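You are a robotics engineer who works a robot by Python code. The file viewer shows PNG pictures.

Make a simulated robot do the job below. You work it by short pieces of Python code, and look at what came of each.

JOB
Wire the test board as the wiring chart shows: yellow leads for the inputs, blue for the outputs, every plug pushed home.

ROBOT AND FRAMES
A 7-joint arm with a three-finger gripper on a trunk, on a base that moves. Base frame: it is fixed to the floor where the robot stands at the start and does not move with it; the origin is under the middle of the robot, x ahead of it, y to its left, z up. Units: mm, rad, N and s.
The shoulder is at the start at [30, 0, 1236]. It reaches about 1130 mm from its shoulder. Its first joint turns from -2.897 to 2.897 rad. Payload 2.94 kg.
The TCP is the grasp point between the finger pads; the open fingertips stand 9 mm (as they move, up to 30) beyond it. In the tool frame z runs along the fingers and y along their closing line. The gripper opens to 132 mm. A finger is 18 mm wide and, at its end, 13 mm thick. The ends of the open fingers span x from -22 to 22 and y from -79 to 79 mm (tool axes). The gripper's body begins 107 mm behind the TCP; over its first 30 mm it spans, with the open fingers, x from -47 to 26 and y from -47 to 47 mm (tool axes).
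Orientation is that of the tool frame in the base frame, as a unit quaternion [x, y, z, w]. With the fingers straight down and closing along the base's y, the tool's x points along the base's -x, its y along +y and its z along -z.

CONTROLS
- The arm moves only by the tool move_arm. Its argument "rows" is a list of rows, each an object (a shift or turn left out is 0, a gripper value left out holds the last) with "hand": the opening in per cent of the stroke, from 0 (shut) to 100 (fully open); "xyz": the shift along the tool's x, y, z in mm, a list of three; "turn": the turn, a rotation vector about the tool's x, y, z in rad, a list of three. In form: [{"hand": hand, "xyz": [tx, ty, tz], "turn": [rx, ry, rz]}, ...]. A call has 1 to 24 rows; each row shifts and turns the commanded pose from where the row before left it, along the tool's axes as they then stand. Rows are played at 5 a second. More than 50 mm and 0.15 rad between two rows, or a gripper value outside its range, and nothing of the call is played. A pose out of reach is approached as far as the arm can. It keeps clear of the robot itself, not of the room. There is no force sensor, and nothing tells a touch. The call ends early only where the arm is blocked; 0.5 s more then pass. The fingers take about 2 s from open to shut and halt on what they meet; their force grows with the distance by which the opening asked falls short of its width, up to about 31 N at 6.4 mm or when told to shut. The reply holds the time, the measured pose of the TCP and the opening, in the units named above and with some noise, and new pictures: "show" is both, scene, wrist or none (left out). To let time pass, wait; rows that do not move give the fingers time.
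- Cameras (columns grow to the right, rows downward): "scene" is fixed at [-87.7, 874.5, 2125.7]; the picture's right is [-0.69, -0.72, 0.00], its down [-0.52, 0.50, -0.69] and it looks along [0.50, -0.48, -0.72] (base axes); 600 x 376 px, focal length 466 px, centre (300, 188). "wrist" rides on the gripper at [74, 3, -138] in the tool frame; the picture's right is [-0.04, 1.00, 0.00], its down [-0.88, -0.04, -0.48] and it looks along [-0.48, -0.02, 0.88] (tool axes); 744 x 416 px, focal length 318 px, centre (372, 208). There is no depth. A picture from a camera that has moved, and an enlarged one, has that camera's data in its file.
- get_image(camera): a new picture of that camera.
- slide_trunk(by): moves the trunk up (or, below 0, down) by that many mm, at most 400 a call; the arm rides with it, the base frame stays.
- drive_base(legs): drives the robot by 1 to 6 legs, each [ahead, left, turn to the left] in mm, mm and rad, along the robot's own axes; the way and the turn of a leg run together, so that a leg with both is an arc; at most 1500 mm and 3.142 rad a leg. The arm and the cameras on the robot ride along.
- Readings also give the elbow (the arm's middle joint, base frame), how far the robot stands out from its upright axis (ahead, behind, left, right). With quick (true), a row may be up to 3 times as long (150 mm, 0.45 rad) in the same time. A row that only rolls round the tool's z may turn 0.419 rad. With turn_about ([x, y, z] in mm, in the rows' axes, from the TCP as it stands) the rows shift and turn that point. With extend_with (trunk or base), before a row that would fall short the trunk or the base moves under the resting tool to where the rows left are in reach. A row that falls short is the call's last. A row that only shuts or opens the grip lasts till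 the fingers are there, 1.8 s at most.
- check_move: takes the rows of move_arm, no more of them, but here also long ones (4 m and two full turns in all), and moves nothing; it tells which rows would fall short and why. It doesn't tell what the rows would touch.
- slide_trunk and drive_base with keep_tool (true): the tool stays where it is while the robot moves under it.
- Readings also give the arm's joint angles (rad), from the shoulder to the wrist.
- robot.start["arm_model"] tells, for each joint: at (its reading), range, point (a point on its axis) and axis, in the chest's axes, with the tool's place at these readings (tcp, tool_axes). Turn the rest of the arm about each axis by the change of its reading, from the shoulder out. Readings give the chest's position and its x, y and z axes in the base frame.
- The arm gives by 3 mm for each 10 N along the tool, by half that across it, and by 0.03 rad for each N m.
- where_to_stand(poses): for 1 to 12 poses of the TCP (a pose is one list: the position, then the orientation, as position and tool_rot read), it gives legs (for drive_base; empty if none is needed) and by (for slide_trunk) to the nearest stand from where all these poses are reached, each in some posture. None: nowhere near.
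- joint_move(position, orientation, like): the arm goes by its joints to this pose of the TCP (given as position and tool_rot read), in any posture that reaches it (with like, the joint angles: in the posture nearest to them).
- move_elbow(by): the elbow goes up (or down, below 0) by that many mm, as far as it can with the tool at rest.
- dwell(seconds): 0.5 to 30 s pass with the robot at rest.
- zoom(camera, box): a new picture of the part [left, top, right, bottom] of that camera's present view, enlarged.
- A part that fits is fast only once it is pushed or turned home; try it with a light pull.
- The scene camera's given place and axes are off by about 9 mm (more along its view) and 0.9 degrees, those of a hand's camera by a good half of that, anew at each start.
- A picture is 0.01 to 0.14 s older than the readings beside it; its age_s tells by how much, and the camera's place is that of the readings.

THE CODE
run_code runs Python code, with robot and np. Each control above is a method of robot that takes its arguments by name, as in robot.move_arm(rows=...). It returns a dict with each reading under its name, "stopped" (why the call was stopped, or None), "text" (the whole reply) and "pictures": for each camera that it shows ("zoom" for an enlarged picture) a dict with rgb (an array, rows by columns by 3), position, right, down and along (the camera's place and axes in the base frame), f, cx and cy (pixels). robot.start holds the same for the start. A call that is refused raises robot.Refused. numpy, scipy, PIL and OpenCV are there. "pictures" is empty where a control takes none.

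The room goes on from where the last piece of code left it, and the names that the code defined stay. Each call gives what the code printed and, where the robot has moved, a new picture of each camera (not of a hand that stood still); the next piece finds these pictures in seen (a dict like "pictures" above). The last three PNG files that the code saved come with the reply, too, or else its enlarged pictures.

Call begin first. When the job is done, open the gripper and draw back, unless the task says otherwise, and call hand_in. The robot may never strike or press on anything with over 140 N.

Request:
begin()

```text
The code runs in /workdir/runs/start0.
clock: 0.0
position: [357.1, -354.3, 1105.0]
tool_rot: [0.0, 1.0, 0.001, -0.001]
opening: 131.9
joint angles: [0.827, 0.044, 0.463, 1.84, 0.002, 0.794, -0.827]
elbow: [135.9, -112.0, 1636.1]
trunk travel left (down, up): [-300.0, 240.0]
robot x, y, heading: [-0.8, -1.9, -0.002]
stands out: [423.0, 270.0, 270.0, 442.0]
chest position: [3.1, -0.6, 1235.7]
chest axes: [[1.0, 0.0, -0.0027], [0.0, 1.0, 0.0014], [0.0027, -0.0014, 1.0]]
at 0 s; pictures: scene, wrist
```

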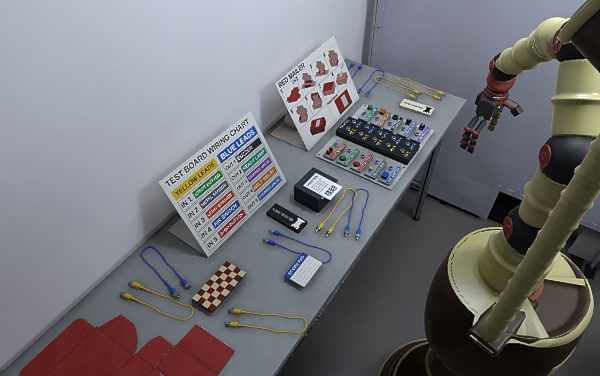

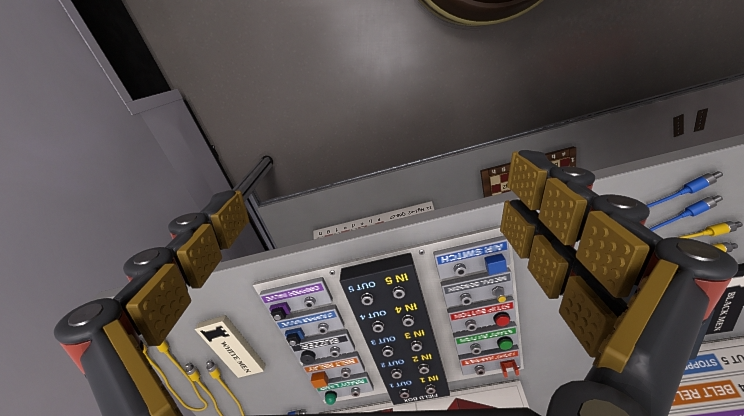

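```python
from PIL import Image
import json
print(robot.start.keys())
print(json.dumps(robot.start['arm_model']))
for k,p in robot.start['pictures'].items():
    print(k,{a:b for a,b in p.items() if a!='rgb'})
z=robot.zoom(camera='scene',box=[150,105,300,260])
z=robot.zoom(camera='scene',box=[300,60,460,200])
z=robot.zoom(camera='scene',box=[100,170,380,345])
```

```text
dict_keys(['stopped', 'text', 'clock', 'position', 'tool_rot', 'opening', 'joint angles', 'elbow', 'trunk travel left (down, up)', 'robot x, y, heading', 'stands out', 'chest position', 'chest axes', 'pictures', 'arm_model'])
{"at": [0.82694, 0.04346, 0.46304, 1.83958, 0.00122, 0.79412, -0.82781], "range": [[-2.86234, 2.86234], [-1.46608, 2.05949], [-0.45379, 1.65806], [0.03491, 2.56563], [-2.86234, 2.86234], [-2.00713, 2.00713], [-3.00197, 3.00197]], "point": [[27.1, 1.5, -176.9], [26.6, 1.8, 1.1], [32.6, -5.0, 224.6], [130.2, -111.3, 400.3], [213.9, -202.3, 337.9], [350.2, -350.1, 142.0], [350.5, -350.2, 72.0]], "axis": [[0.0027, -0.0014, -1.0], [0.7359, 0.6771, 0.001], [0.7359, 0.6771, 0.001], [0.7359, 0.6771, 0.001], [0.4855, -0.5266, -0.6978], [0.7364, 0.6765, 0.0019], [0.0043, -0.0019, -1.0]], "slides": [false, false, false, false, false, false, false], "tcp": [351.4, -350.6, -126.0], "tool_axes": [[-1.0, -0.0001, -0.0043], [-0.0001, 1.0, -0.0019], [0.0043, -0.0019, -1.0]]}
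scene {'position': array([ -87.7,  874.5, 2125.7]), 'right': array([-0.6915, -0.7224,  0.    ]), 'down': array([-0.5231,  0.5008, -0.6896]), 'along': array([ 0.4981, -0.4769, -0.7242]), 'f': 466.0, 'cx': 300.0, 'cy': 188.0, 'age_s': 0.09}
wrist {'position': array([ 284.5, -349.9, 1243.2]), 'right': array([ 4.070e-02,  9.992e-01, -7.000e-04]), 'down': array([ 0.8795, -0.0354,  0.4746]), 'along': array([ 0.4742, -0.0199, -0.8802]), 'f': 318.5, 'cx': 372.0, 'cy': 208.0, 'age_s': 0.04}
at 0 s; pictures: 002_zoom.png, 003_zoom.png, 004_zoom.png
```

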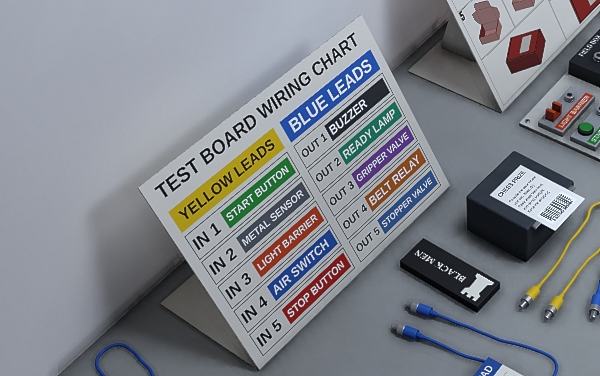

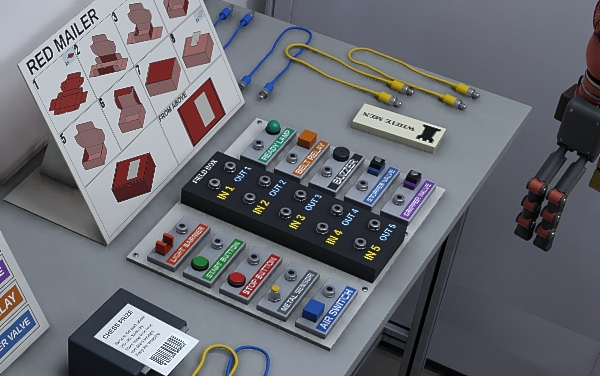

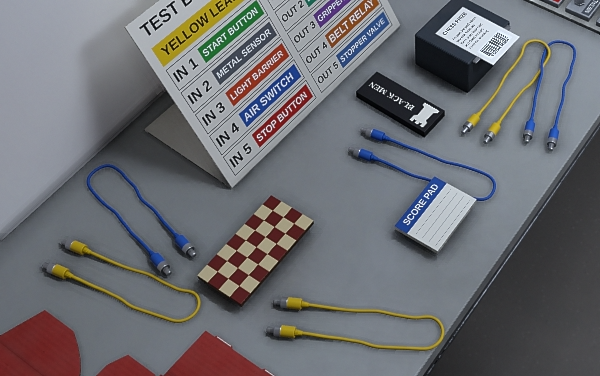

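```python
z=robot.zoom(camera='scene',box=[310,95,440,195])
z=robot.zoom(camera='scene',box=[335,50,455,125])
z=robot.zoom(camera='wrist',box=[600,150,744,260])
print({a:b for a,b in z['pictures']['zoom'].items() if a!='rgb'}, z['pictures']['zoom']['rgb'].shape)
```

```text
{'position': array([ 284.5, -349.9, 1243.2]), 'right': array([ 4.070e-02,  9.992e-01, -7.000e-04]), 'down': array([ 0.8795, -0.0354,  0.4746]), 'along': array([ 0.4742, -0.0199, -0.8802]), 'f': 1204.4, 'cx': -662.8, 'cy': 219.3, 'age_s': 0.04} (416, 744, 3)
at 0 s; pictures: 005_zoom.png, 006_zoom.png, 007_zoom.png
```

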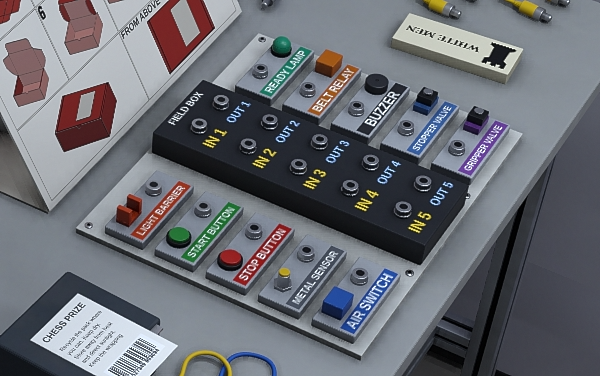

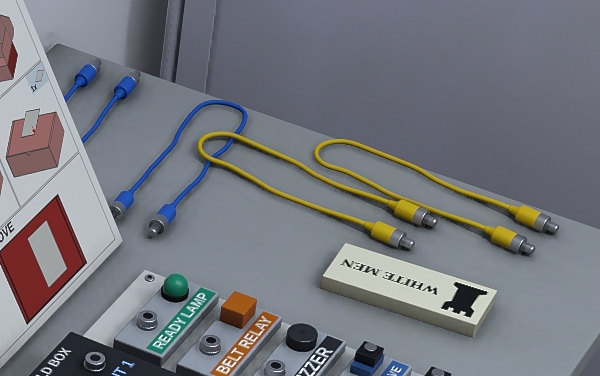

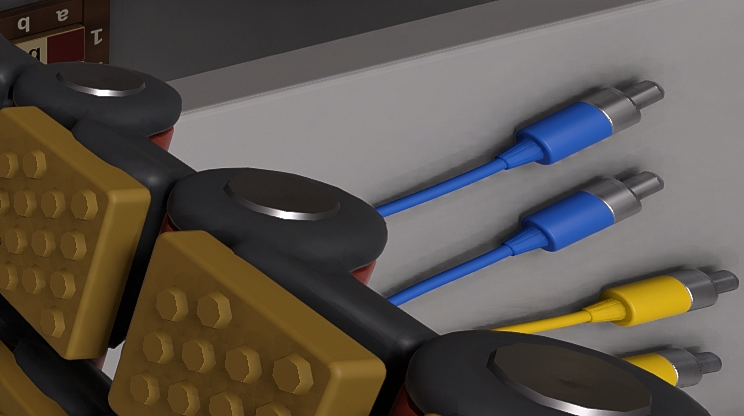

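```python
import time, os, cv2
from scipy.spatial.transform import Rotation as Rot
print(os.getcwd(), os.listdir('.'))
np.set_printoptions(precision=3,suppress=True,linewidth=160)
def ray(p,u,v):
    d=np.array(p['along'])+np.array(p['right'])*(u-p['cx'])/p['f']+np.array(p['down'])*(v-p['cy'])/p['f']
    return np.array(p['position']),d/np.linalg.norm(d)
def onz(p,u,v,z):
    o,d=ray(p,u,v); return o+d*(z-o[2])/d[2]
def proj(p,X):
    q=np.array(X)-p['position']; zc=q@p['along']
    return np.stack([p['cx']+p['f']*(q@p['right'])/zc,p['cy']+p['f']*(q@p['down'])/zc],-1)
def tri(rays):
    A=np.zeros((3,3));b=np.zeros(3)
    for o,d in rays:
        M=np.eye(3)-np.outer(d,d);A+=M;b+=M@o
    X=np.linalg.solve(A,b)
    return X,[float(np.linalg.norm(np.cross(X-o,d))) for o,d in rays]
S=robot.start['pictures']['scene'];W=robot.start['pictures']['wrist']
zs=robot.zoom(camera='scene',box=[310,95,440,195])['pictures']['zoom']
for n,a,b in [('IN5',(402,208),(399,293)),('OUT5',(423,182),(367,299)),('IN1',(199,125),(430,389)),('air',(359,275),(460,269)),('grip',(457,146),(310,301))]:
    print(n,tri([ray(zs,*a),ray(W,*b)]))
print(robot.start['text'])
```

```text
/workdir/runs/start0 ['now.json', '.link', '.new', '.mark', '.shown', 'printed.txt', 'pics']
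IN5 (array([ 598.499, -328.638,  926.064]), [10.640224152464462, 10.640224152464656])
OUT5 (array([ 606.254, -372.716,  928.472]), [11.421343225723438, 11.42134322572318])
IN1 (array([ 832.367, -277.399,  918.993]), [15.220335064528964, 15.220335064528921])
air (array([ 579.633, -242.269,  902.962]), [10.437919463991784, 10.437919463991527])
grip (array([ 622.369, -456.267,  915.499]), [13.748307473706834, 13.748307473706774])
clock: 0.0
position: [357.1, -354.3, 1105.0]
tool_rot: [0.0, 1.0, 0.001, -0.001]
opening: 131.9
joint angles: [0.827, 0.044, 0.463, 1.84, 0.002, 0.794, -0.827]
elbow: [135.9, -112.0, 1636.1]
trunk travel left (down, up): [-300.0, 240.0]
robot x, y, heading: [-0.8, -1.9, -0.002]
stands out: [423.0, 270.0, 270.0, 442.0]
chest position: [3.1, -0.6, 1235.7]
chest axes: [[1.0, 0.0, -0.0027], [0.0, 1.0, 0.0014], [0.0027, -0.0014, 1.0]]
at 0 s; pictures: 008_zoom.png
```

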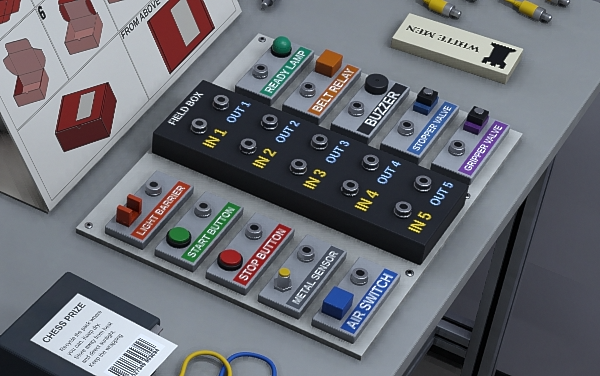

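```python
def topmap(p,z,xr,yr,s=1.0,grid=100):
    # image: up=+x, left=+y
    xs=np.arange(xr[1],xr[0],-1/s);ys=np.arange(yr[1],yr[0],-1/s)
    X,Y=np.meshgrid(xs,ys,indexing='ij')
    P=np.stack([X,Y,np.full_like(X,z)],-1)
    uv=proj(p,P).astype(np.float32)
    behind=((P-p['position'])@p['along'])<=1
    uv[behind]=-10
    im=cv2.remap(np.ascontiguousarray(p['rgb']),uv[...,0]-0.5,uv[...,1]-0.5,cv2.INTER_CUBIC)
    if grid:
        for x in np.arange(np.ceil(xr[0]/grid)*grid,xr[1],grid):
            r=int((xr[1]-x)*s);cv2.line(im,(0,r),(12,r),(255,255,0),1);cv2.putText(im,str(int(x)),(14,r+4),0,0.4,(255,255,0),1)
            for y in np.arange(np.ceil(yr[0]/grid)*grid,yr[1],grid):
                cv2.drawMarker(im,(int((yr[1]-y)*s),r),(0,255,255),cv2.MARKER_CROSS,5,1)
        for y in np.arange(np.ceil(yr[0]/grid)*grid,yr[1],grid):
            c=int((yr[1]-y)*s);cv2.line(im,(c,0),(c,12),(255,255,0),1);cv2.putText(im,str(int(y)),(c-12,24),0,0.4,(255,255,0),1)
    return im
def save(im,name):
    Image.fromarray(im).save(name+'.png')
save(topmap(S,880,(300,1250),(-1000,1000),0.7),'map')
```

```text
at 0 s; pictures: map.png
```

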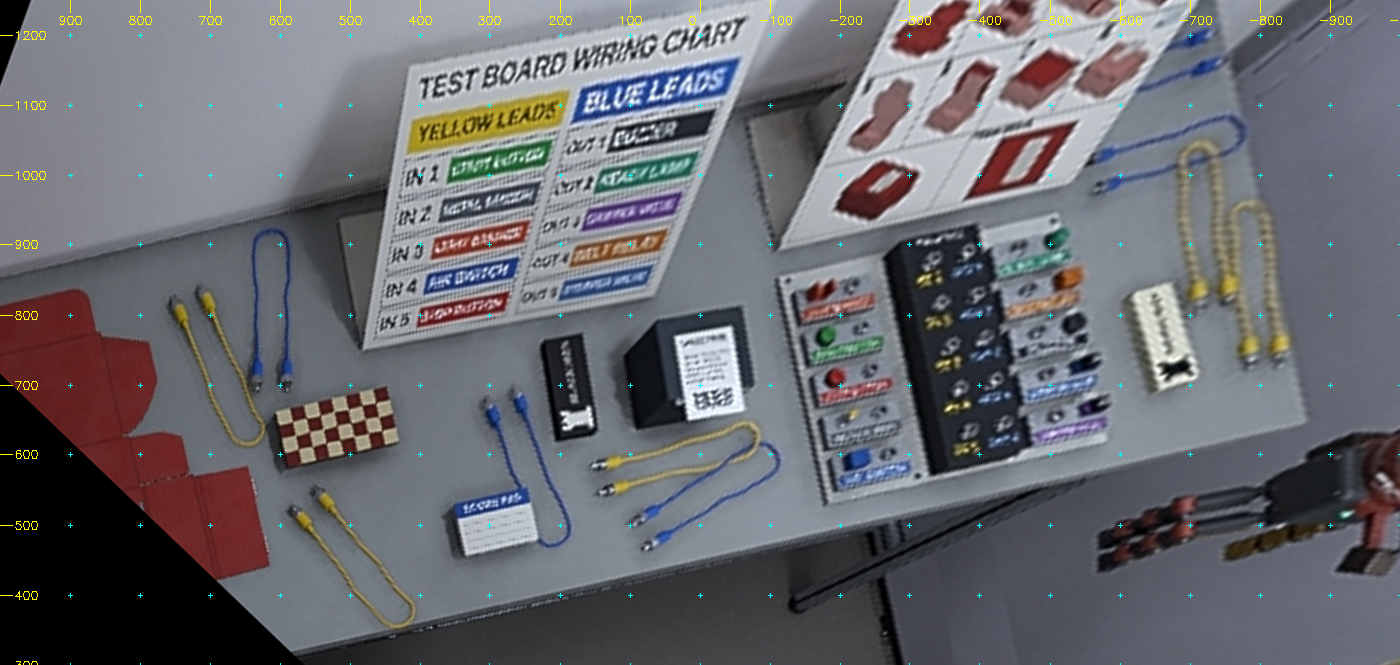

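```python
lib=r'''
def unit(v):
    v=np.array(v,float);return v/np.linalg.norm(v)
def poseof(r): return np.array(r['position'],float),Rot.from_quat(r['tool_rot']).as_matrix()
class St: pass
G=St()
def upd(r,sync=False):
    G.r=r;G.p,G.R=poseof(r)
    if sync: G.cp,G.cR=G.p.copy(),G.R.copy()
    if r.get('stopped'): print('STOPPED:',r['stopped'])
    return r
def read(n=1):
    ps=[];qs=[]
    for i in range(n):
        r=robot.get_image(camera='wrist');ps.append(r['position']);qs.append(r['tool_rot'])
    G.r=r;G.p=np.mean(ps,0);G.R=Rot.from_quat(qs).mean().as_matrix();return r
def mkrows(p0,R0,p1,R1,step=40,astep=0.12,hand=None):
    rv=Rot.from_matrix(R0.T@R1).as_rotvec();d=np.array(p1)-p0
    n=max(1,int(np.ceil(max(np.linalg.norm(d)/step,np.linalg.norm(rv)/astep)-1e-9)))
    rows=[];R=R0.copy()
    for i in range(n):
        row={'xyz':[float(x) for x in R.T@d/n],'turn':[float(x) for x in rv/n]}
        if hand is not None: row['hand']=float(hand)
        rows.append(row);R=R@Rot.from_rotvec(rv/n).as_matrix()
    return rows
def st():
    r=G.r;print('t',r['clock'],'p',np.array(r['position']),'z',G.R[:,2],'x',G.R[:,0],'open',r['opening'],'q',np.array(r['joint angles']),'elb',r['elbow'],'base',r['robot x, y, heading'],'trunk',r['trunk travel left (down, up)'])
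'''
exec(lib)
for i in range(5):
    r=robot.get_image(camera='wrist');print(r.get('position'),r.get('tool_rot'),r.get('opening'),r['pictures']['wrist']['position'],r['pictures']['wrist']['along'], r.get('clock'))
print(r.keys())
r=upd(robot.move_arm(rows=[{'hand':12}],show='both'),True);st()
print(r['text'])
z=robot.zoom(camera='scene',box=[440,85,540,165])
```

```text
None None None [ 284.5 -349.9 1243.2] [ 0.474 -0.02  -0.88 ] None
None None None [ 284.5 -349.9 1243.2] [ 0.474 -0.02  -0.88 ] None
None None None [ 284.5 -349.9 1243.2] [ 0.474 -0.02  -0.88 ] None
None None None [ 284.5 -349.9 1243.2] [ 0.474 -0.02  -0.88 ] None
None None None [ 284.5 -349.9 1243.2] [ 0.474 -0.02  -0.88 ] None
dict_keys(['stopped', 'text', 'taken', 'pictures'])
t 2.7 p [ 356.8 -352.7 1107. ] z [-0.002  0.002 -1.   ] x [-1.    -0.     0.002] open 16.0 q [ 0.827  0.038  0.463  1.843  0.     0.798 -0.829] elb [129.8, -110.0, 1637.2] base [-0.8, -1.9, -0.002] trunk [-300.0, 240.0]
clock: 2.7
position: [356.8, -352.7, 1107.0]
tool_rot: [0.0, 1.0, 0.001, -0.001]
opening: 16.0
joint angles: [0.827, 0.038, 0.463, 1.843, 0.0, 0.798, -0.829]
elbow: [129.8, -110.0, 1637.2]
joints allow a turn about the tool's z of: [3.84, -2.094]
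trunk travel left (down, up): [-300.0, 240.0]
robot x, y, heading: [-0.8, -1.9, -0.002]
stands out: [422.0, 270.0, 270.0, 419.0]
chest position: [2.9, -0.5, 1235.7]
chest axes: [[1.0, 0.0, -0.0026], [0.0, 1.0, 0.0014], [0.0026, -0.0014, 1.0]]
at 3 s; pictures: scene, wrist, 015_zoom.png
```

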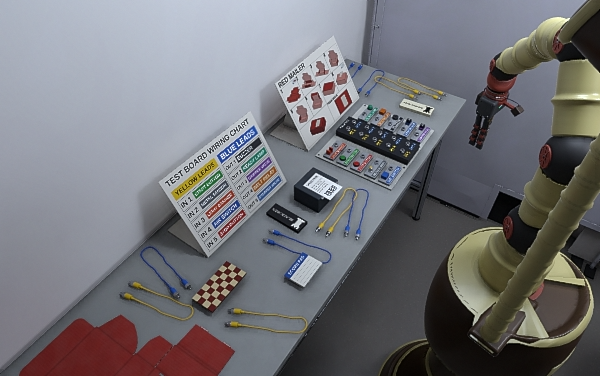

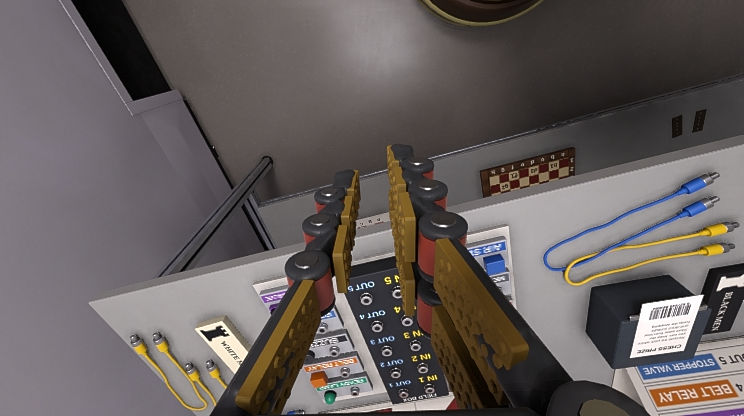

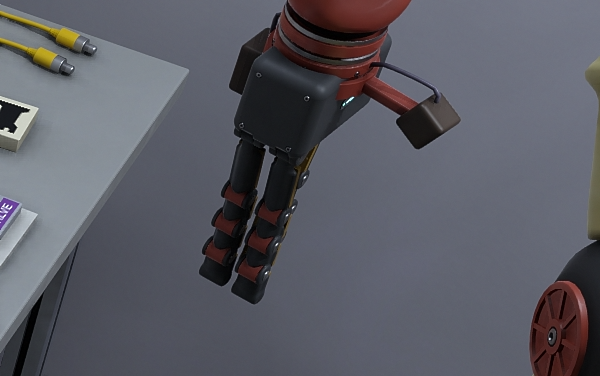

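```python
z=robot.zoom(camera='wrist',box=[272,130,472,320])
zf=z['pictures']['zoom']
for i in range(6):
    r=robot.dwell(seconds=0.5);print(r['position'],r['tool_rot'],r['opening'],r['joint angles'])
    p=robot.get_image(camera='wrist')['pictures']['wrist'];print('   ',p['position'],p['along'].tolist(),p['right'].tolist())
```

```text
[357.0, -353.0, 1106.8] [0.0, 1.0, 0.001, -0.001] 16.0 [0.827, 0.038, 0.463, 1.843, 0.0, 0.798, -0.829]
    [ 283.8 -348.7 1243.8] [0.4735, -0.0185, -0.8806] [0.0422, 0.9991, 0.0018]
[357.0, -353.0, 1106.8] [0.0, 1.0, 0.001, -0.001] 16.0 [0.827, 0.038, 0.463, 1.843, 0.0, 0.798, -0.829]
    [ 283.8 -348.7 1243.8] [0.4735, -0.0185, -0.8806] [0.0422, 0.9991, 0.0017]
[357.0, -353.0, 1106.9] [0.0, 1.0, 0.001, -0.001] 16.0 [0.827, 0.038, 0.463, 1.843, 0.0, 0.798, -0.829]
    [ 283.8 -348.7 1243.8] [0.4735, -0.0185, -0.8806] [0.0422, 0.9991, 0.0017]
[357.0, -353.0, 1106.9] [0.0, 1.0, 0.001, -0.001] 16.0 [0.827, 0.038, 0.463, 1.843, 0.0, 0.798, -0.829]
    [ 283.7 -348.7 1243.8] [0.4735, -0.0185, -0.8806] [0.0422, 0.9991, 0.0017]
[357.0, -353.0, 1106.8] [0.0, 1.0, 0.001, -0.001] 16.0 [0.827, 0.038, 0.463, 1.843, 0.0, 0.798, -0.829]
    [ 283.7 -348.7 1243.8] [0.4735, -0.0185, -0.8806] [0.0422, 0.9991, 0.0017]
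[357.0, -353.0, 1106.9] [-0.001, 1.0, 0.001, -0.001] 16.0 [0.827, 0.038, 0.463, 1.843, 0.0, 0.798, -0.829]
    [ 283.8 -348.7 1243.8] [0.4735, -0.0185, -0.8806] [0.0422, 0.9991, 0.0017]
at 6 s; pictures: scene, wrist, 017_zoom.png
```

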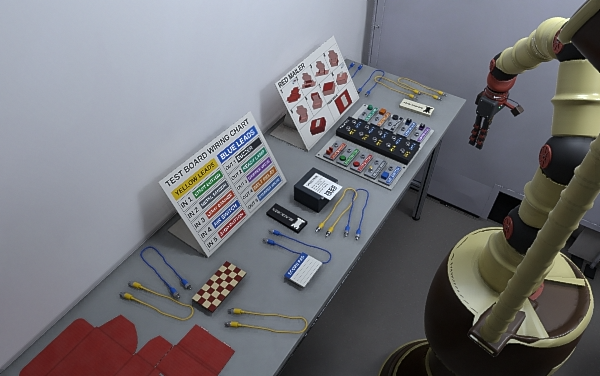

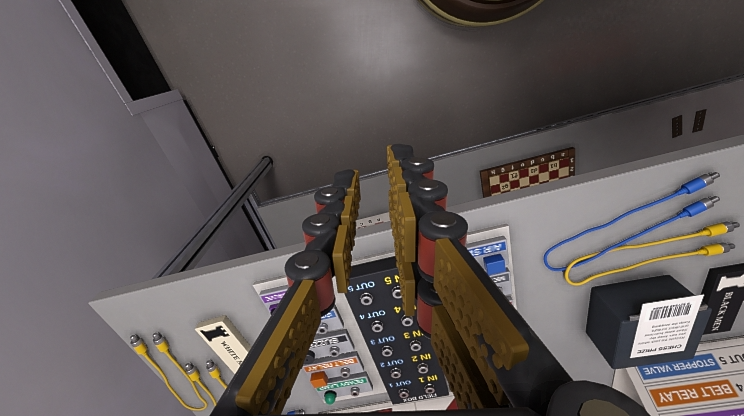

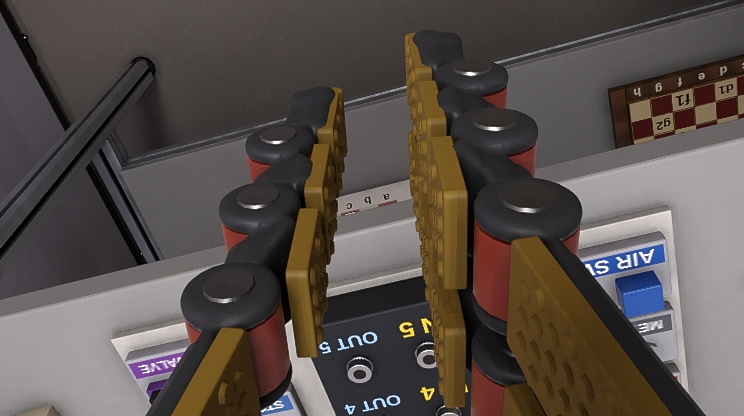

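```python
lib2=r'''
def camR(p): 
    M=np.stack([p['right'],p['down'],p['along']],1);U,_,Vt=np.linalg.svd(M);return U@Vt
def go(p=None,R=None,step=40,astep=0.12,hand=None,show='none',check=True,**kw):
    p=G.cp if p is None else np.array(p,float);R=G.cR if R is None else R
    rows=mkrows(G.cp,G.cR,p,R,step,astep,hand)
    return play(rows,show=show,**kw)
def integ(rows,p,R):
    p=p.copy();R=R.copy()
    for w in rows:
        p=p+R@np.array(w.get('xyz',[0,0,0]));R=R@Rot.from_rotvec(w.get('turn',[0,0,0])).as_matrix()
    return p,R
def play(rows,show='none',**kw):
    for i in range(0,len(rows),24):
        ch=rows[i:i+24]
        a=dict(rows=ch,**kw)
        if show!='none' and i+24>=len(rows): a['show']=show
        r=robot.move_arm(**a);upd(r)
        G.cp,G.cR=integ(ch,G.cp,G.cR)
        if r.get('stopped'):
            print(r['text']);G.cp,G.cR=G.p.copy(),G.R.copy();raise RuntimeError('stopped')
    return r
def chk(p,R,p0=None,R0=None):
    p0=G.cp if p0 is None else p0;R0=G.cR if R0 is None else R0
    rows=[{'xyz':[float(x) for x in R0.T@(np.array(p)-p0)],'turn':[float(x) for x in Rot.from_matrix(R0.T@R).as_rotvec()]}]
    return robot.check_move(rows=rows)['text']
def toolR(z,xh):
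    z=unit(z);x=unit(np.array(xh,float)-z*(z@np.array(xh,float)));return np.stack([x,np.cross(z,x),z],1)
def hv(deg): a=np.radians(deg);return np.array([np.cos(a),np.sin(a),0.])
UP=np.array([0,0,1.])
def Rh(head,tilt):
    # fingers lean toward heading 'head' by 'tilt' deg from straight down; camera (+x) is behind (tilt<0 leans back)
    h=hv(head);t=np.radians(tilt)
    return toolR(h*np.sin(t)-UP*np.cos(t),-h*np.cos(t)-UP*np.sin(t))
def quat(R): return [float(x) for x in Rot.from_matrix(R).as_quat()]
'''
exec(lib2)
p=robot.get_image(camera='wrist')['pictures']['wrist']
r=upd(robot.dwell(seconds=0.5),True)
print(G.R.T@(p['position']-G.p)); print(G.R.T@camR(p))
R1=Rh(13,-20);p1=np.array([680,-340,1080.])
print(chk(p1,R1))
```

```text
[  73.474    4.574 -136.744]
[[-0.042 -0.879 -0.475]
 [ 0.999 -0.037 -0.02 ]
 [ 0.    -0.476  0.88 ]]
every row is in reach
at 6 s; pictures: scene, wrist
```

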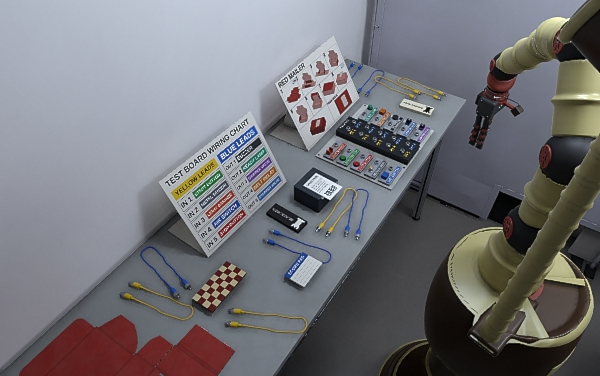

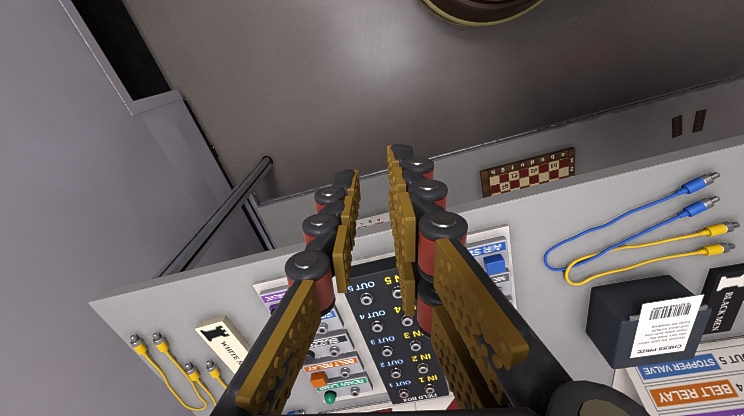

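```python
lib3=r'''
def hires(k=3,box=None,cam='wrist'):
    Wd,Ht=(744,416) if cam=='wrist' else (600,376)
    base=robot.get_image(camera=cam)['pictures'][cam]
    if box is None: box=[0,0,Wd,Ht]
    tw,th=Wd/k,Ht/k
    nx=int(np.ceil((box[2]-box[0])/tw-1e-6));ny=int(np.ceil((box[3]-box[1])/th-1e-6))
    OW,OH=int(round((box[2]-box[0])*k)),int(round((box[3]-box[1])*k))
    out=np.zeros((OH,OW,3),np.uint8)
    P=dict(base);P['f']=base['f']*k;P['cx']=(base['cx']-box[0])*k;P['cy']=(base['cy']-box[1])*k
    for j in range(ny):
        for i in range(nx):
            l=min(box[0]+i*tw,Wd-tw);t=min(box[1]+j*th,Ht-th)
            z=robot.zoom(camera=cam,box=[float(l),float(t),float(l+tw),float(t+th)])['pictures']['zoom']
            s=P['f']/z['f']
            M=np.array([[s,0,P['cx']-s*z['cx']+0.5*s-0.5],[0,s,P['cy']-s*z['cy']+0.5*s-0.5]])
            w=cv2.warpAffine(np.ascontiguousarray(z['rgb']),M,(OW,OH),flags=cv2.INTER_LINEAR,borderMode=cv2.BORDER_REPLICATE)
            m=cv2.warpAffine(np.ones(z['rgb'].shape[:2],np.uint8),M,(OW,OH),flags=cv2.INTER_NEAREST)
            out[m>0]=w[m>0]
    P['rgb']=out;P['tp']=G.p.copy();P['tR']=G.R.copy();P['r']={a:b for a,b in G.r.items() if a not in('pictures','text')}
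    return P
'''
exec(lib3)
go(p1,R1,hand=100);st()
upd(robot.dwell(seconds=0.5));st()
t0=time.time();V=[hires(3)];print(time.time()-t0)
p=V[0];print(G.R.T@(p['position']-G.p), G.p-G.cp)
save(V[0]['rgb'],'v0')
```

```text
t 8.5 p [ 678.9 -335.4 1081.8] z [-0.338 -0.075 -0.938] x [-0.915 -0.207  0.347] open 131.9 q [ 0.407  0.911  0.148  0.869 -0.204  1.496 -0.583] elb [389.1, -157.1, 1447.9] base [-0.8, -1.9, -0.002] trunk [-300.0, 240.0]
t 9.0 p [ 680.7 -335.5 1082.7] z [-0.336 -0.08  -0.939] x [-0.914 -0.214  0.345] open 131.9 q [ 0.405  0.918  0.145  0.862 -0.206  1.496 -0.59 ] elb [392.8, -158.0, 1445.9] base [-0.8, -1.9, -0.002] trunk [-300.0, 240.0]
14.897668838500977
[  73.839    2.829 -137.149] [0.7 4.5 2.7]
at 9 s; pictures: scene, wrist
```

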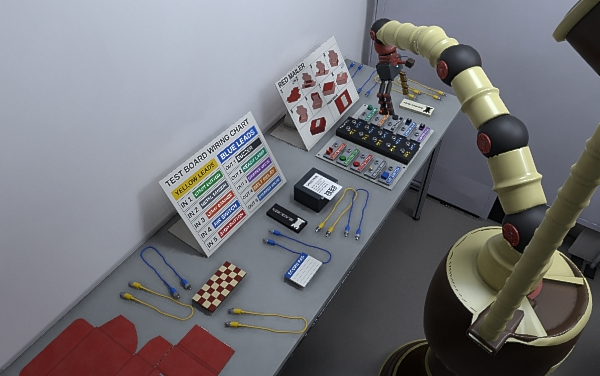

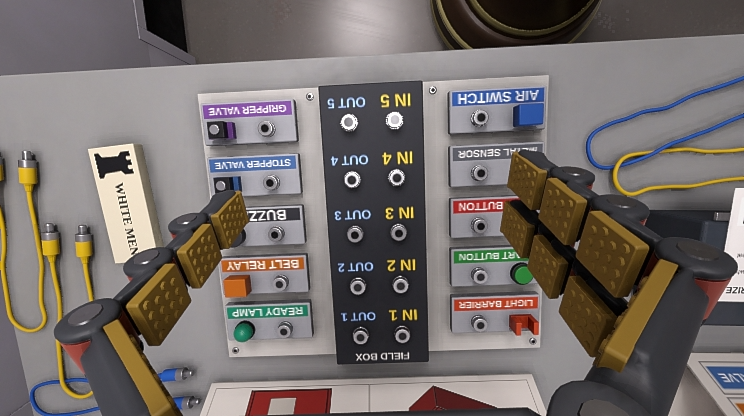

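View /workdir/runs/start0/v0.png

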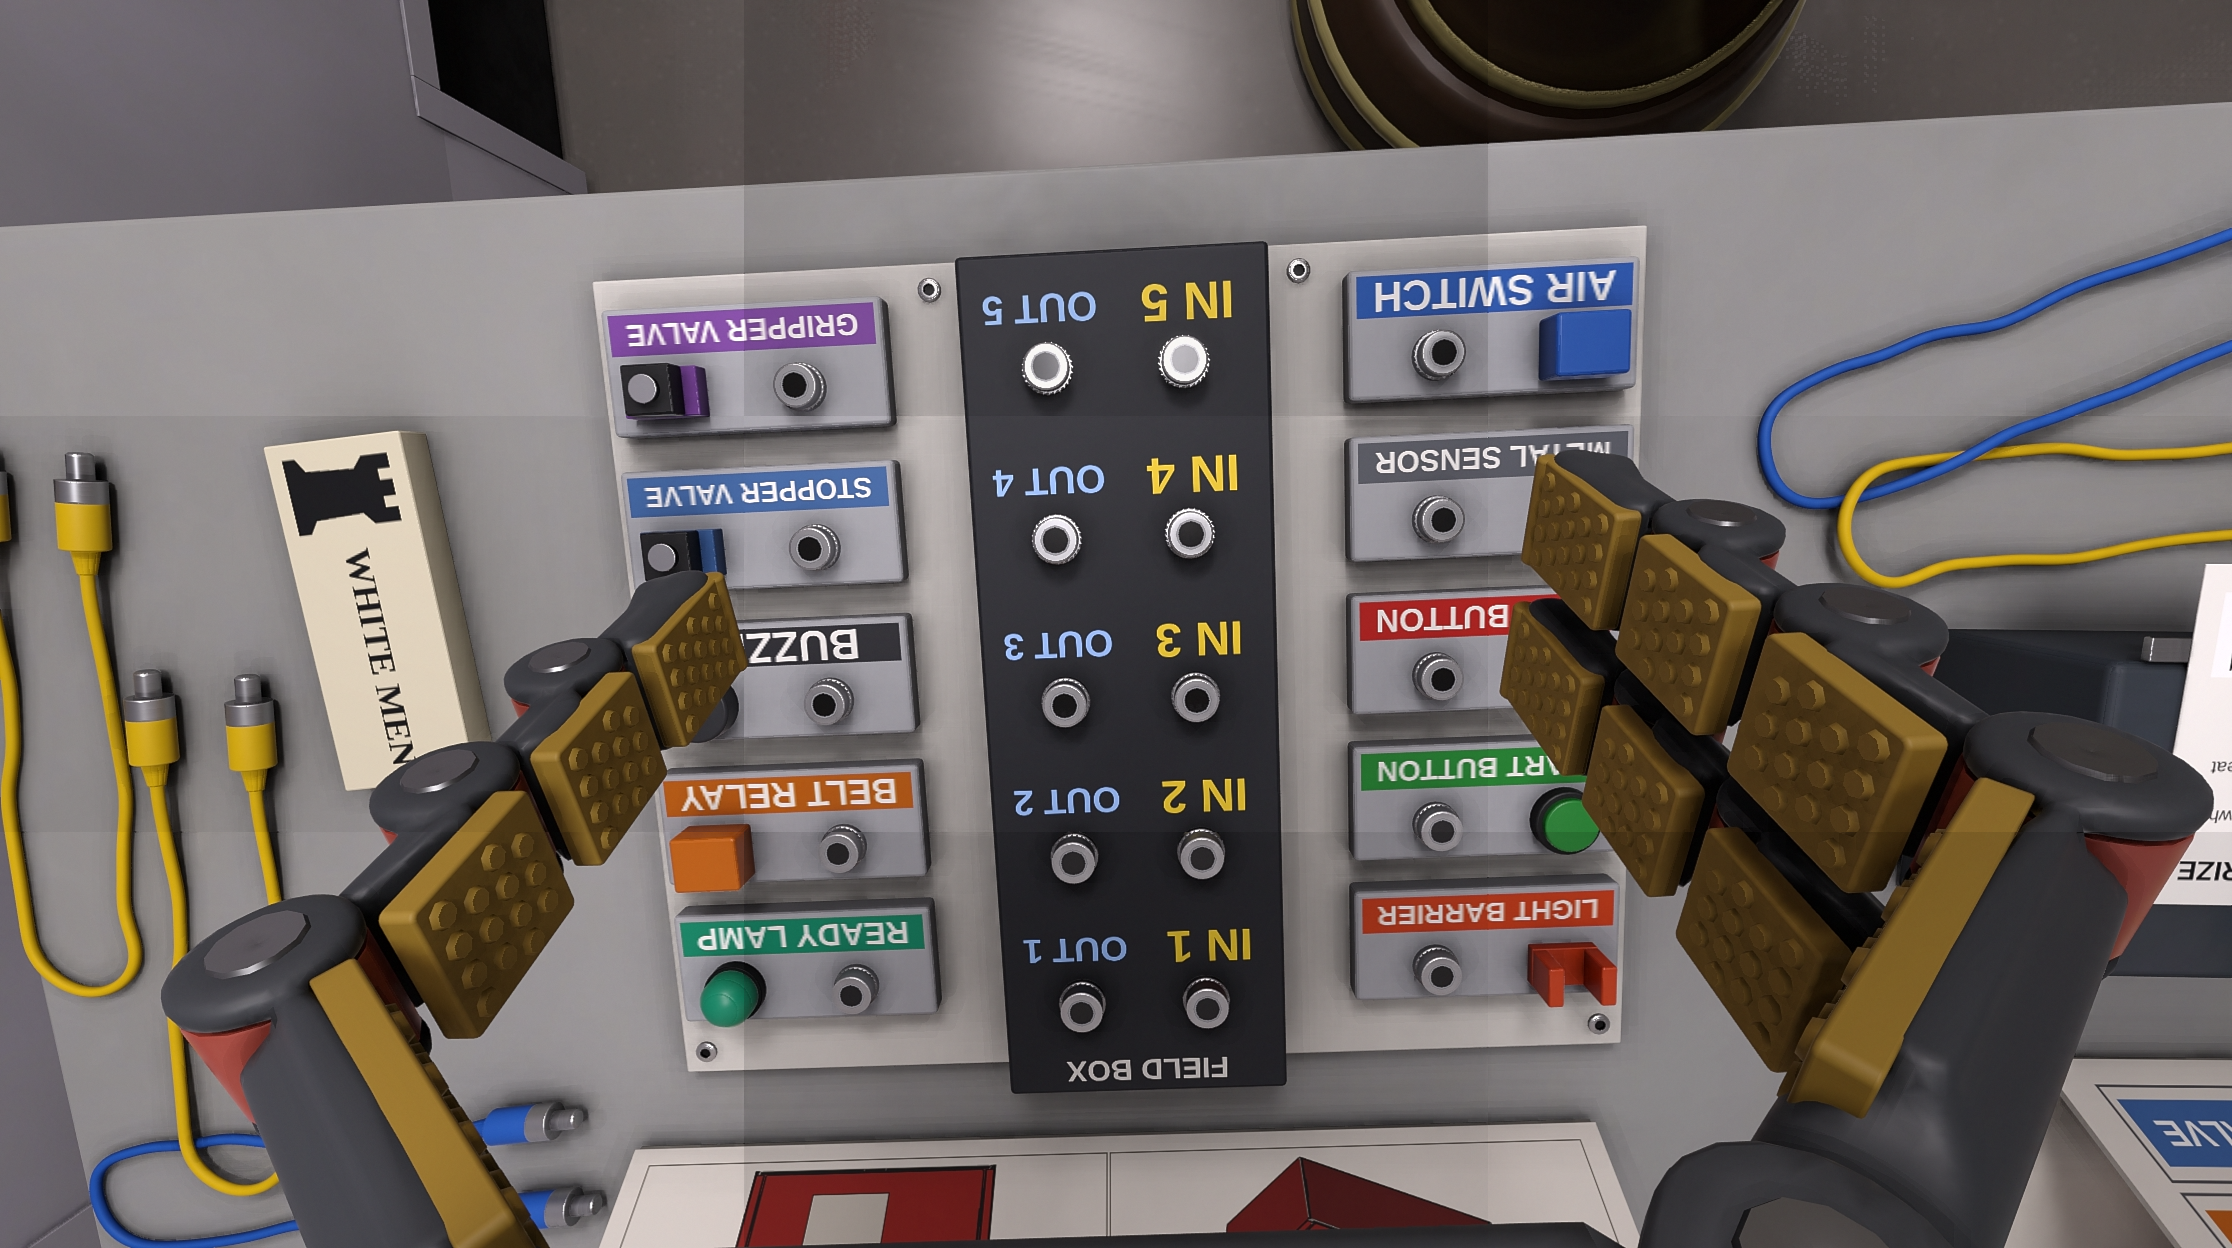

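```python
def settle(s=0.6):
    return upd(robot.dwell(seconds=s))
def err():
    print('meas-cmd',G.p-G.cp,'rot',Rot.from_matrix(G.R@G.cR.T).as_rotvec()*1000)
poses=[((690,-335,1030),Rh(13,5)),((720,-330,1050),Rh(58,-15)),((720,-330,1060),Rh(-35,-15)),((740,-350,1050),Rh(-70,10))]
for p,R in poses:
    print(chk(p,R))
    go(p,R);err();settle(1.0);err();st()
    V.append(hires(3));q=V[-1];print('cam in tool',G.R.T@(q['position']-G.p))
    save(V[-1]['rgb'],'v%d'%(len(V)-1))
```

```text
every row is in reach
meas-cmd [-0.5  2.4 -0.2] rot [ 0.277 -1.264 -0.275]
meas-cmd [-0.6  2.7 -0.4] rot [ 0.277 -1.264 -0.275]
t 11.3 p [ 689.4 -332.3 1029.6] z [ 0.086  0.02  -0.996] x [-0.971 -0.224 -0.088] open 131.9 q [ 0.489  0.663  0.337  1.164  0.073  0.908 -0.759] elb [334.6, -161.2, 1500.2] base [-0.8, -1.9, -0.002] trunk [-300.0, 240.0]
cam in tool [  71.21     4.173 -137.437]
every row is in reach
meas-cmd [-0.6  0.9 -0.3] rot [-1.034 -0.896  0.903]
meas-cmd [-0.9  0.6 -0.6] rot [-1.364 -1.378 -3.527]
t 14.3 p [ 719.1 -329.4 1049.4] z [-0.137 -0.22  -0.966] x [-0.515 -0.817  0.259] open 131.9 q [ 0.36   0.822  0.232  0.981 -0.278  1.166 -1.25 ] elb [382.5, -134.3, 1464.1] base [-0.8, -1.9, -0.002] trunk [-300.0, 240.0]
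cam in tool [  73.392    2.4   -137.893]
every row is in reach
meas-cmd [-1.5  1.2  1.9] rot [ 1.127 -1.485  0.291]
meas-cmd [-1.5  1.3  1.9] rot [0.678 2.814 2.587]
t 19.3 p [ 718.5 -328.7 1061.9] z [-0.215  0.149 -0.965] x [-0.792  0.552  0.261] open 131.9 q [0.463 1.049 0.099 0.703 0.042 1.545 0.141] elb [401.8, -185.2, 1400.1] base [-0.8, -1.9, -0.002] trunk [-300.0, 240.0]
cam in tool [  73.491    3.374 -137.472]
every row is in reach
meas-cmd [-1.9 -1.8  0.5] rot [-2.443  0.441  3.294]
meas-cmd [-2.1 -1.5  0.9] rot [-2.443  0.441  3.294]
t 22.4 p [ 737.9 -351.5 1050.9] z [ 0.059 -0.165 -0.984] x [-0.34   0.924 -0.176] open 131.9 q [ 0.419  0.738  0.304  1.018 -0.154  0.956  0.881] elb [363.6, -147.9, 1477.1] base [-0.8, -1.9, -0.002] trunk [-300.0, 240.0]
cam in tool [  74.458    4.288 -138.041]
at 22 s; pictures: scene, wrist
```

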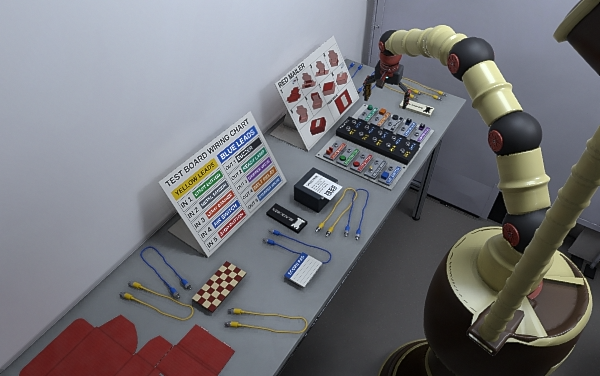

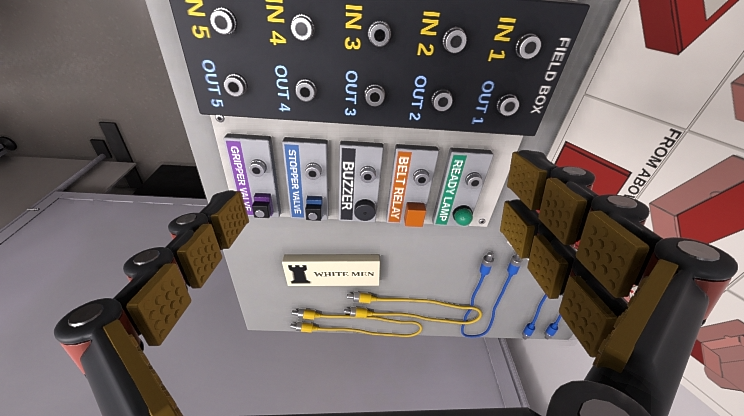

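```python
px0=dict(IN5=(1185,359),IN4=(1191,533),IN3=(1197,699),IN2=(1202,858),IN1=(1207,1009),OUT5=(1045,366),OUT4=(1055,540),OUT3=(1064,705),OUT2=(1073,863),OUT1=(1081,1013),AIR=(1444,352),METAL=(1443,520),STOP=(1443,679),START=(1442,831),LIGHT=(1442,976),GRIP=(794,385),STOPPER=(809,548),BUZZ=(824,705),BELT=(838,853),READY=(851,995))
for n,uv in dict(IN5=(224,22),IN1=(531,45),OUT5=(233,86),GRIP=(256,168),READY=(474,183)).items():
    print(n,tri([ray(V[0],*px0[n]),ray(V[4],uv[0]*3,uv[1]*3)]))
def patch(p,X,half=20,s=5,ex=np.array([0,-1.,0]),ey=np.array([-1.,0,0])):
    a=(np.arange(int(2*half*s))+0.5)/s-half
    A,B=np.meshgrid(a,a)
    P=np.array(X)+A[...,None]*ex+B[...,None]*ey
    uv=proj(p,P).astype(np.float32)
    return cv2.remap(p['rgb'],uv[...,0]-0.5,uv[...,1]-0.5,cv2.INTER_CUBIC)
```

```text
IN5 (array([ 615.063, -328.382,  899.493]), [1.6830559686376094, 1.6830559686377435])
IN1 (array([ 844.864, -272.393,  901.825]), [0.3474797453981616, 0.34747974539841325])
OUT5 (array([ 625.659, -374.141,  902.72 ]), [0.5507930812863346, 0.5507930812863104])
GRIP (array([ 646.627, -465.603,  879.775]), [0.010657431994503828, 0.01065743199455368])
READY (array([ 874.221, -407.923,  888.261]), [0.19086971957694712, 0.1908697195771963])
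at 22 s; pictures: none, as the robot has not moved
```

```python
names=list(px0)
SK={n:onz(V[0],*px0[n],901 if n[:2] in('IN','OU') else 884) for n in names}
def findhole(p,X,half=18,s=6,rh=4.7,ro=7.2):
    im=patch(p,X,half,s);g=cv2.GaussianBlur(im.astype(np.float32).mean(2),(0,0),0.8)
    gx=cv2.Sobel(g,cv2.CV_32F,1,0,ksize=3);gy=cv2.Sobel(g,cv2.CV_32F,0,1,ksize=3)
    m=np.hypot(gx,gy);w=np.minimum(m,60)/(m+1e-3);gx*=w;gy*=w
    best=None
    for r in np.arange(4.0,5.8,0.15):
        k=int(r*s+5);yy,xx=np.mgrid[-k:k+1,-k:k+1].astype(np.float32);rr=np.hypot(xx,yy)+1e-6
        wt=np.exp(-(rr-r*s)**2/2/0.9**2);wt/=wt.sum()
        sc=cv2.filter2D(gx,-1,wt*xx/rr)+cv2.filter2D(gy,-1,wt*yy/rr)
        j,i=np.unravel_index(np.argmax(sc),sc.shape)
        if best is None or sc[j,i]>best[0]: best=(sc[j,i],i,j,r)
    sc,i,j,r=best
    # subpixel by radial edges
    from scipy.ndimage import map_coordinates as mc
    c=np.array([i,j],float)
    th=np.linspace(0,2*np.pi,48,endpoint=False);rs=np.arange(r*s-4,r*s+4.01,0.25)
    prof=mc(g,[c[1]+np.sin(th)[:,None]*rs,c[0]+np.cos(th)[:,None]*rs],order=1,mode='nearest')
    d=np.maximum(np.diff(prof,axis=1),0)**2;re=(d*(rs[1:]+rs[:-1])/2).sum(1)/(d.sum(1)+1e-6)
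    A=np.stack([np.cos(th),np.sin(th),np.ones_like(th)],1);sol=np.linalg.lstsq(A,re,rcond=None)[0]
    res=np.std(re-A@sol)/s
    c+=sol[:2];a=(c+0.5)/s-half
    Y=np.array(X)+a[0]*np.array([0,-1.,0])+a[1]*np.array([-1.,0,0])
    cv2.circle(im,(int(c[0]*16),int(c[1]*16)),int(sol[2]*16),(255,0,0),1,cv2.LINE_AA,4)
    return proj(p,Y),sc,sol[2]/s,res,im
def detect_all():
    obs=[];rowsim=[]
    for vi,p in enumerate(V):
        ims=[]
        for n in names:
            uv,sc,r,res,im=findhole(p,SK[n])
            H,Wd=p['rgb'].shape[:2]
            ok=sc>50 and res<0.15 and 25<uv[0]<Wd-25 and 25<uv[1]<H-25
            if ok: obs.append((vi,n,uv,r))
            im=cv2.resize(im,(70,70),interpolation=cv2.INTER_AREA);cv2.putText(im,'%d %.1f'%(sc,r),(0,10),0,0.35,(0,255,0) if ok else (255,0,0),1);ims.append(im)
        rowsim.append(np.hstack(ims))
    return obs,np.vstack(rowsim)
obs,im=detect_all();save(im,'det');print(len(obs))
```

```text
89
at 22 s; pictures: det.png
```

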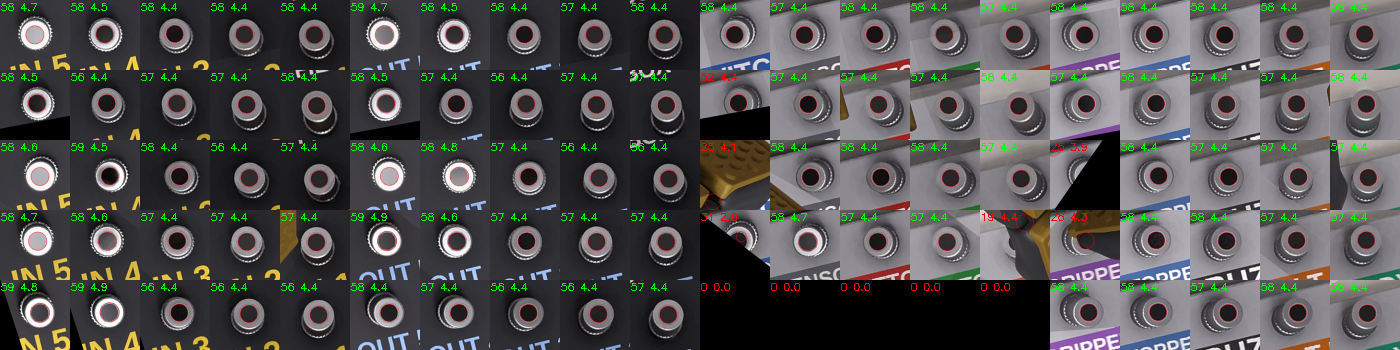

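```python
from scipy.optimize import least_squares
def ba(mode,obs,V,prior=1.0,ff=False):
    def cams(x):
        out=[]
        for i,p in enumerate(V):
            if mode=='cam': R0=camR(p);o=p['position']
            else:
                R0=p['tR']@Rc0;o=p['tp']+p['tR']@tc0
            R=R0@Rot.from_rotvec(x[3:6]).as_matrix();o=o+R0@x[:3]
            if prior is not None:
                e=x[67+6*i:73+6*i];o=o+e[:3];R=Rot.from_rotvec(e[3:]/1000).as_matrix()@R
            out.append((o,R))
        return out
    def f(x):
        C=cams(x);X=x[7:67].reshape(20,3);res=[]
        for vi,n,uv,r in obs:
            o,R=C[vi];q=R.T@(X[names.index(n)]-o);p=V[vi];fo=p['f']*(1+x[6])
            res+=[(p['cx']+fo*q[0]/q[2]-uv[0])/0.3,(p['cy']+fo*q[1]/q[2]-uv[1])/0.3]
        res.append(x[6]*(10 if ff else 1e5))
        res+=list(x[:3]/5)+list(x[3:6]/0.01)
        if prior is not None: res+=list(x[67:]/np.tile([1,1,1,2,2,2],len(V))/prior)
        return np.array(res)
    x0=np.r_[np.zeros(7),np.array([SK[n] for n in names]).ravel(),np.zeros(6*len(V) if prior is not None else 0)]
    s=least_squares(f,x0,x_scale='jac');r=f(s.x)[:2*len(obs)]*0.3
    print(mode,prior,'rms px',r.std(),'off',s.x[:3],s.x[3:6]*1000,'f',s.x[6])
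    if prior is not None: print(s.x[67:].reshape(-1,6))
    return s.x
Rc0=Rot.from_matrix([p['tR'].T@camR(p) for p in V]).mean().as_matrix();tc0=np.array([74,3,-138.])
print([Rot.from_matrix(Rc0.T@p['tR'].T@camR(p)).as_rotvec()*1000 for p in V])
xa=ba('cam',obs,V,None);xb=ba('tool',obs,V,None)
xa=ba('cam',obs,V,1.0);xb=ba('tool',obs,V,1.0)
for n,X in zip(names,xa[7:67].reshape(20,3)): print(n,X)
```

```text
[array([-1.839,  0.306,  1.642]), array([ 1.676, -2.622, -0.901]), array([-0.156,  0.628, -1.726]), array([-0.621,  1.563,  1.592]), array([ 0.94 ,  0.125, -0.607])]
cam None rms px 0.6533849171542371 off [-0.632  1.958  1.599] [ 4.399 -6.246 14.464] f 7.742540403258641e-07
tool None rms px 0.8958603611847503 off [-0.558  2.748  0.2  ] [ 8.797 -7.275 19.335] f 6.090156475575328e-08
cam 1.0 rms px 0.08717564546514527 off [-0.061  0.374 -1.278] [-0.156 -6.332 12.   ] f 1.994958462777651e-08
[[-0.167 -0.257 -0.683 -0.098  0.278  0.99 ]
 [-0.163 -0.557  0.161  0.554  0.633  1.098]
 [ 0.038  0.476  0.484  0.128 -1.055 -0.912]
 [ 0.037  0.253 -0.099  0.178  0.728 -0.977]
 [ 0.254  0.086  0.137 -0.688 -0.504 -0.352]]
tool 1.0 rms px 0.08860299821919446 off [-0.555 -0.963 -0.713] [ 0.88  -4.216  6.472] f 4.2880261344365835e-08
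[[-0.795 -0.939 -0.697 -0.261 -0.854 -0.286]
 [ 0.282  0.08  -0.002 -0.619  2.122  0.684]
 [-0.07   0.596  0.544  0.926 -0.738  1.103]
 [ 0.273 -0.456 -0.232 -0.074  0.321 -2.008]
 [ 0.31   0.719  0.386 -0.274 -0.536  0.477]]
IN5 [ 614.232 -328.663  900.421]
IN4 [ 672.565 -315.458  900.363]
IN3 [ 730.913 -302.168  900.221]
IN2 [ 789.269 -288.932  900.187]
IN1 [ 847.616 -275.7    900.141]
OUT5 [ 624.811 -375.312  900.251]
OUT4 [ 683.134 -362.063  900.188]
OUT3 [ 741.486 -348.835  900.224]
OUT2 [ 799.841 -335.609  900.121]
OUT1 [ 858.194 -322.376  900.078]
AIR [ 34477.738 -52499.684 185586.388]
METAL [ 651.827 -224.041  882.378]
STOP [ 710.172 -210.783  882.29 ]
START [ 768.538 -197.531  882.213]
LIGHT [ 826.853 -184.315  882.199]
GRIP [ 645.537 -466.632  882.463]
STOPPER [ 703.864 -453.452  882.32 ]
BUZZ [ 762.184 -440.203  882.322]
BELT [ 820.525 -426.986  882.252]
READY [ 878.831 -413.754  882.235]
at 22 s; pictures: none, as the robot has not moved
```

```python
ang=np.arctan2(-275.7+328.663,847.616-614.232);print(np.degrees(ang))
BU=np.array([np.cos(ang),np.sin(ang),0]);BV=np.array([-np.sin(ang),np.cos(ang),0]);HB=np.degrees(ang)
Xs=xa[7:67].reshape(20,3);B0=(Xs[names.index('IN3')]+Xs[names.index('OUT3')])/2
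grid={}
for i in range(5):
    u=120-60*i
    grid['IN%d'%(i+1)]=(u,24,0);grid['OUT%d'%(i+1)]=(u,-24,0)
    grid[['LIGHT','START','STOP','METAL','AIR'][i]]=(u,118,-18);grid[['READY','BELT','BUZZ','STOPPER','GRIP'][i]]=(u,-118,-18)
SK={n:B0+BU*g[0]+BV*g[1]+UP*g[2] for n,g in grid.items()}
print(B0,[np.round(SK[n]-X,2).tolist() for n,X in zip(names,Xs)])
G.coff=xa[:6].copy()
def cal(p):
    if p.get('cal'): return p
    q=dict(p);R0=camR(p);R=R0@Rot.from_rotvec(G.coff[3:]).as_matrix()
    q['raw']=(p['position'].copy(),R0);q['position']=p['position']+R0@G.coff[:3];q['right'],q['down'],q['along']=R.T;q['cal']=True
    return q
go((740,-400,1100),Rh(13,-20))
for p,R in [((800,-660,1060),Rh(13,-25)),((930,-690,1080),Rh(13,-5))]:
    print(chk(p,R));go(p,R);settle(1.0);st()
    V.append(hires(3))
    save(cv2.resize(V[-1]['rgb'],None,fx=0.6,fy=0.6,interpolation=cv2.INTER_AREA),'v%d'%(len(V)-1))
```

```text
12.7858652431264
[ 736.2   -325.501  900.223] [[-0.37, 0.01, -0.2], [-0.19, 0.08, -0.14], [-0.02, 0.07, 0.0], [0.13, 0.11, 0.04], [0.3, 0.16, 0.08], [-0.32, -0.15, -0.03], [-0.14, -0.12, 0.03], [0.02, -0.07, -0.0], [0.18, -0.02, 0.1], [0.34, 0.03, 0.14], [-33884.68, 52262.7, -184704.17], [-0.25, 0.34, -0.16], [-0.09, 0.36, -0.07], [0.06, 0.38, 0.01], [0.26, 0.44, 0.02], [-0.25, -0.5, -0.24], [-0.06, -0.4, -0.1], [0.13, -0.37, -0.1], [0.3, -0.31, -0.03], [0.51, -0.26, -0.01]]
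would fall short: row 1 (row 1: the arm is stretched; short by 267.0 mm and 0.087 rad; no clear posture reaches the last pose from here; it does with the base 212.0 mm ahead and -212.0 to the left; with extend_with the robot looks for a place from which the rows are in reach)
t 27.3 p [ 741.  -392.8 1091. ] z [-0.248 -0.042 -0.968] x [-0.965  0.1    0.243] open 131.9 q [ 0.457  1.349 -0.113  0.347 -0.148  1.759 -0.377] elb [427.9, -197.9, 1319.0] base [-0.8, -1.9, -0.002] trunk [-300.0, 240.0]
would fall short: row 1 (row 1: the arm is stretched; short by 133.0 mm and 0.332 rad; no clear posture reaches the last pose from here; it does with the base 71.0 mm ahead and -71.0 to the left and the trunk moved by 150.0; it does with the tool turned by [-0.035, -0.524, 0.035] rad about the base axes; with extend_with the robot looks for a place from which the rows are in reach)
t 29.1 p [ 742.3 -392.8 1090.6] z [-0.246 -0.046 -0.968] x [-0.966  0.098  0.241] open 131.9 q [ 0.457  1.361 -0.124  0.333 -0.152  1.766 -0.377] elb [427.9, -197.1, 1317.9] base [-0.8, -1.9, -0.002] trunk [-300.0, 240.0]
at 29 s; pictures: scene, wrist, v5.png, v6.png
```

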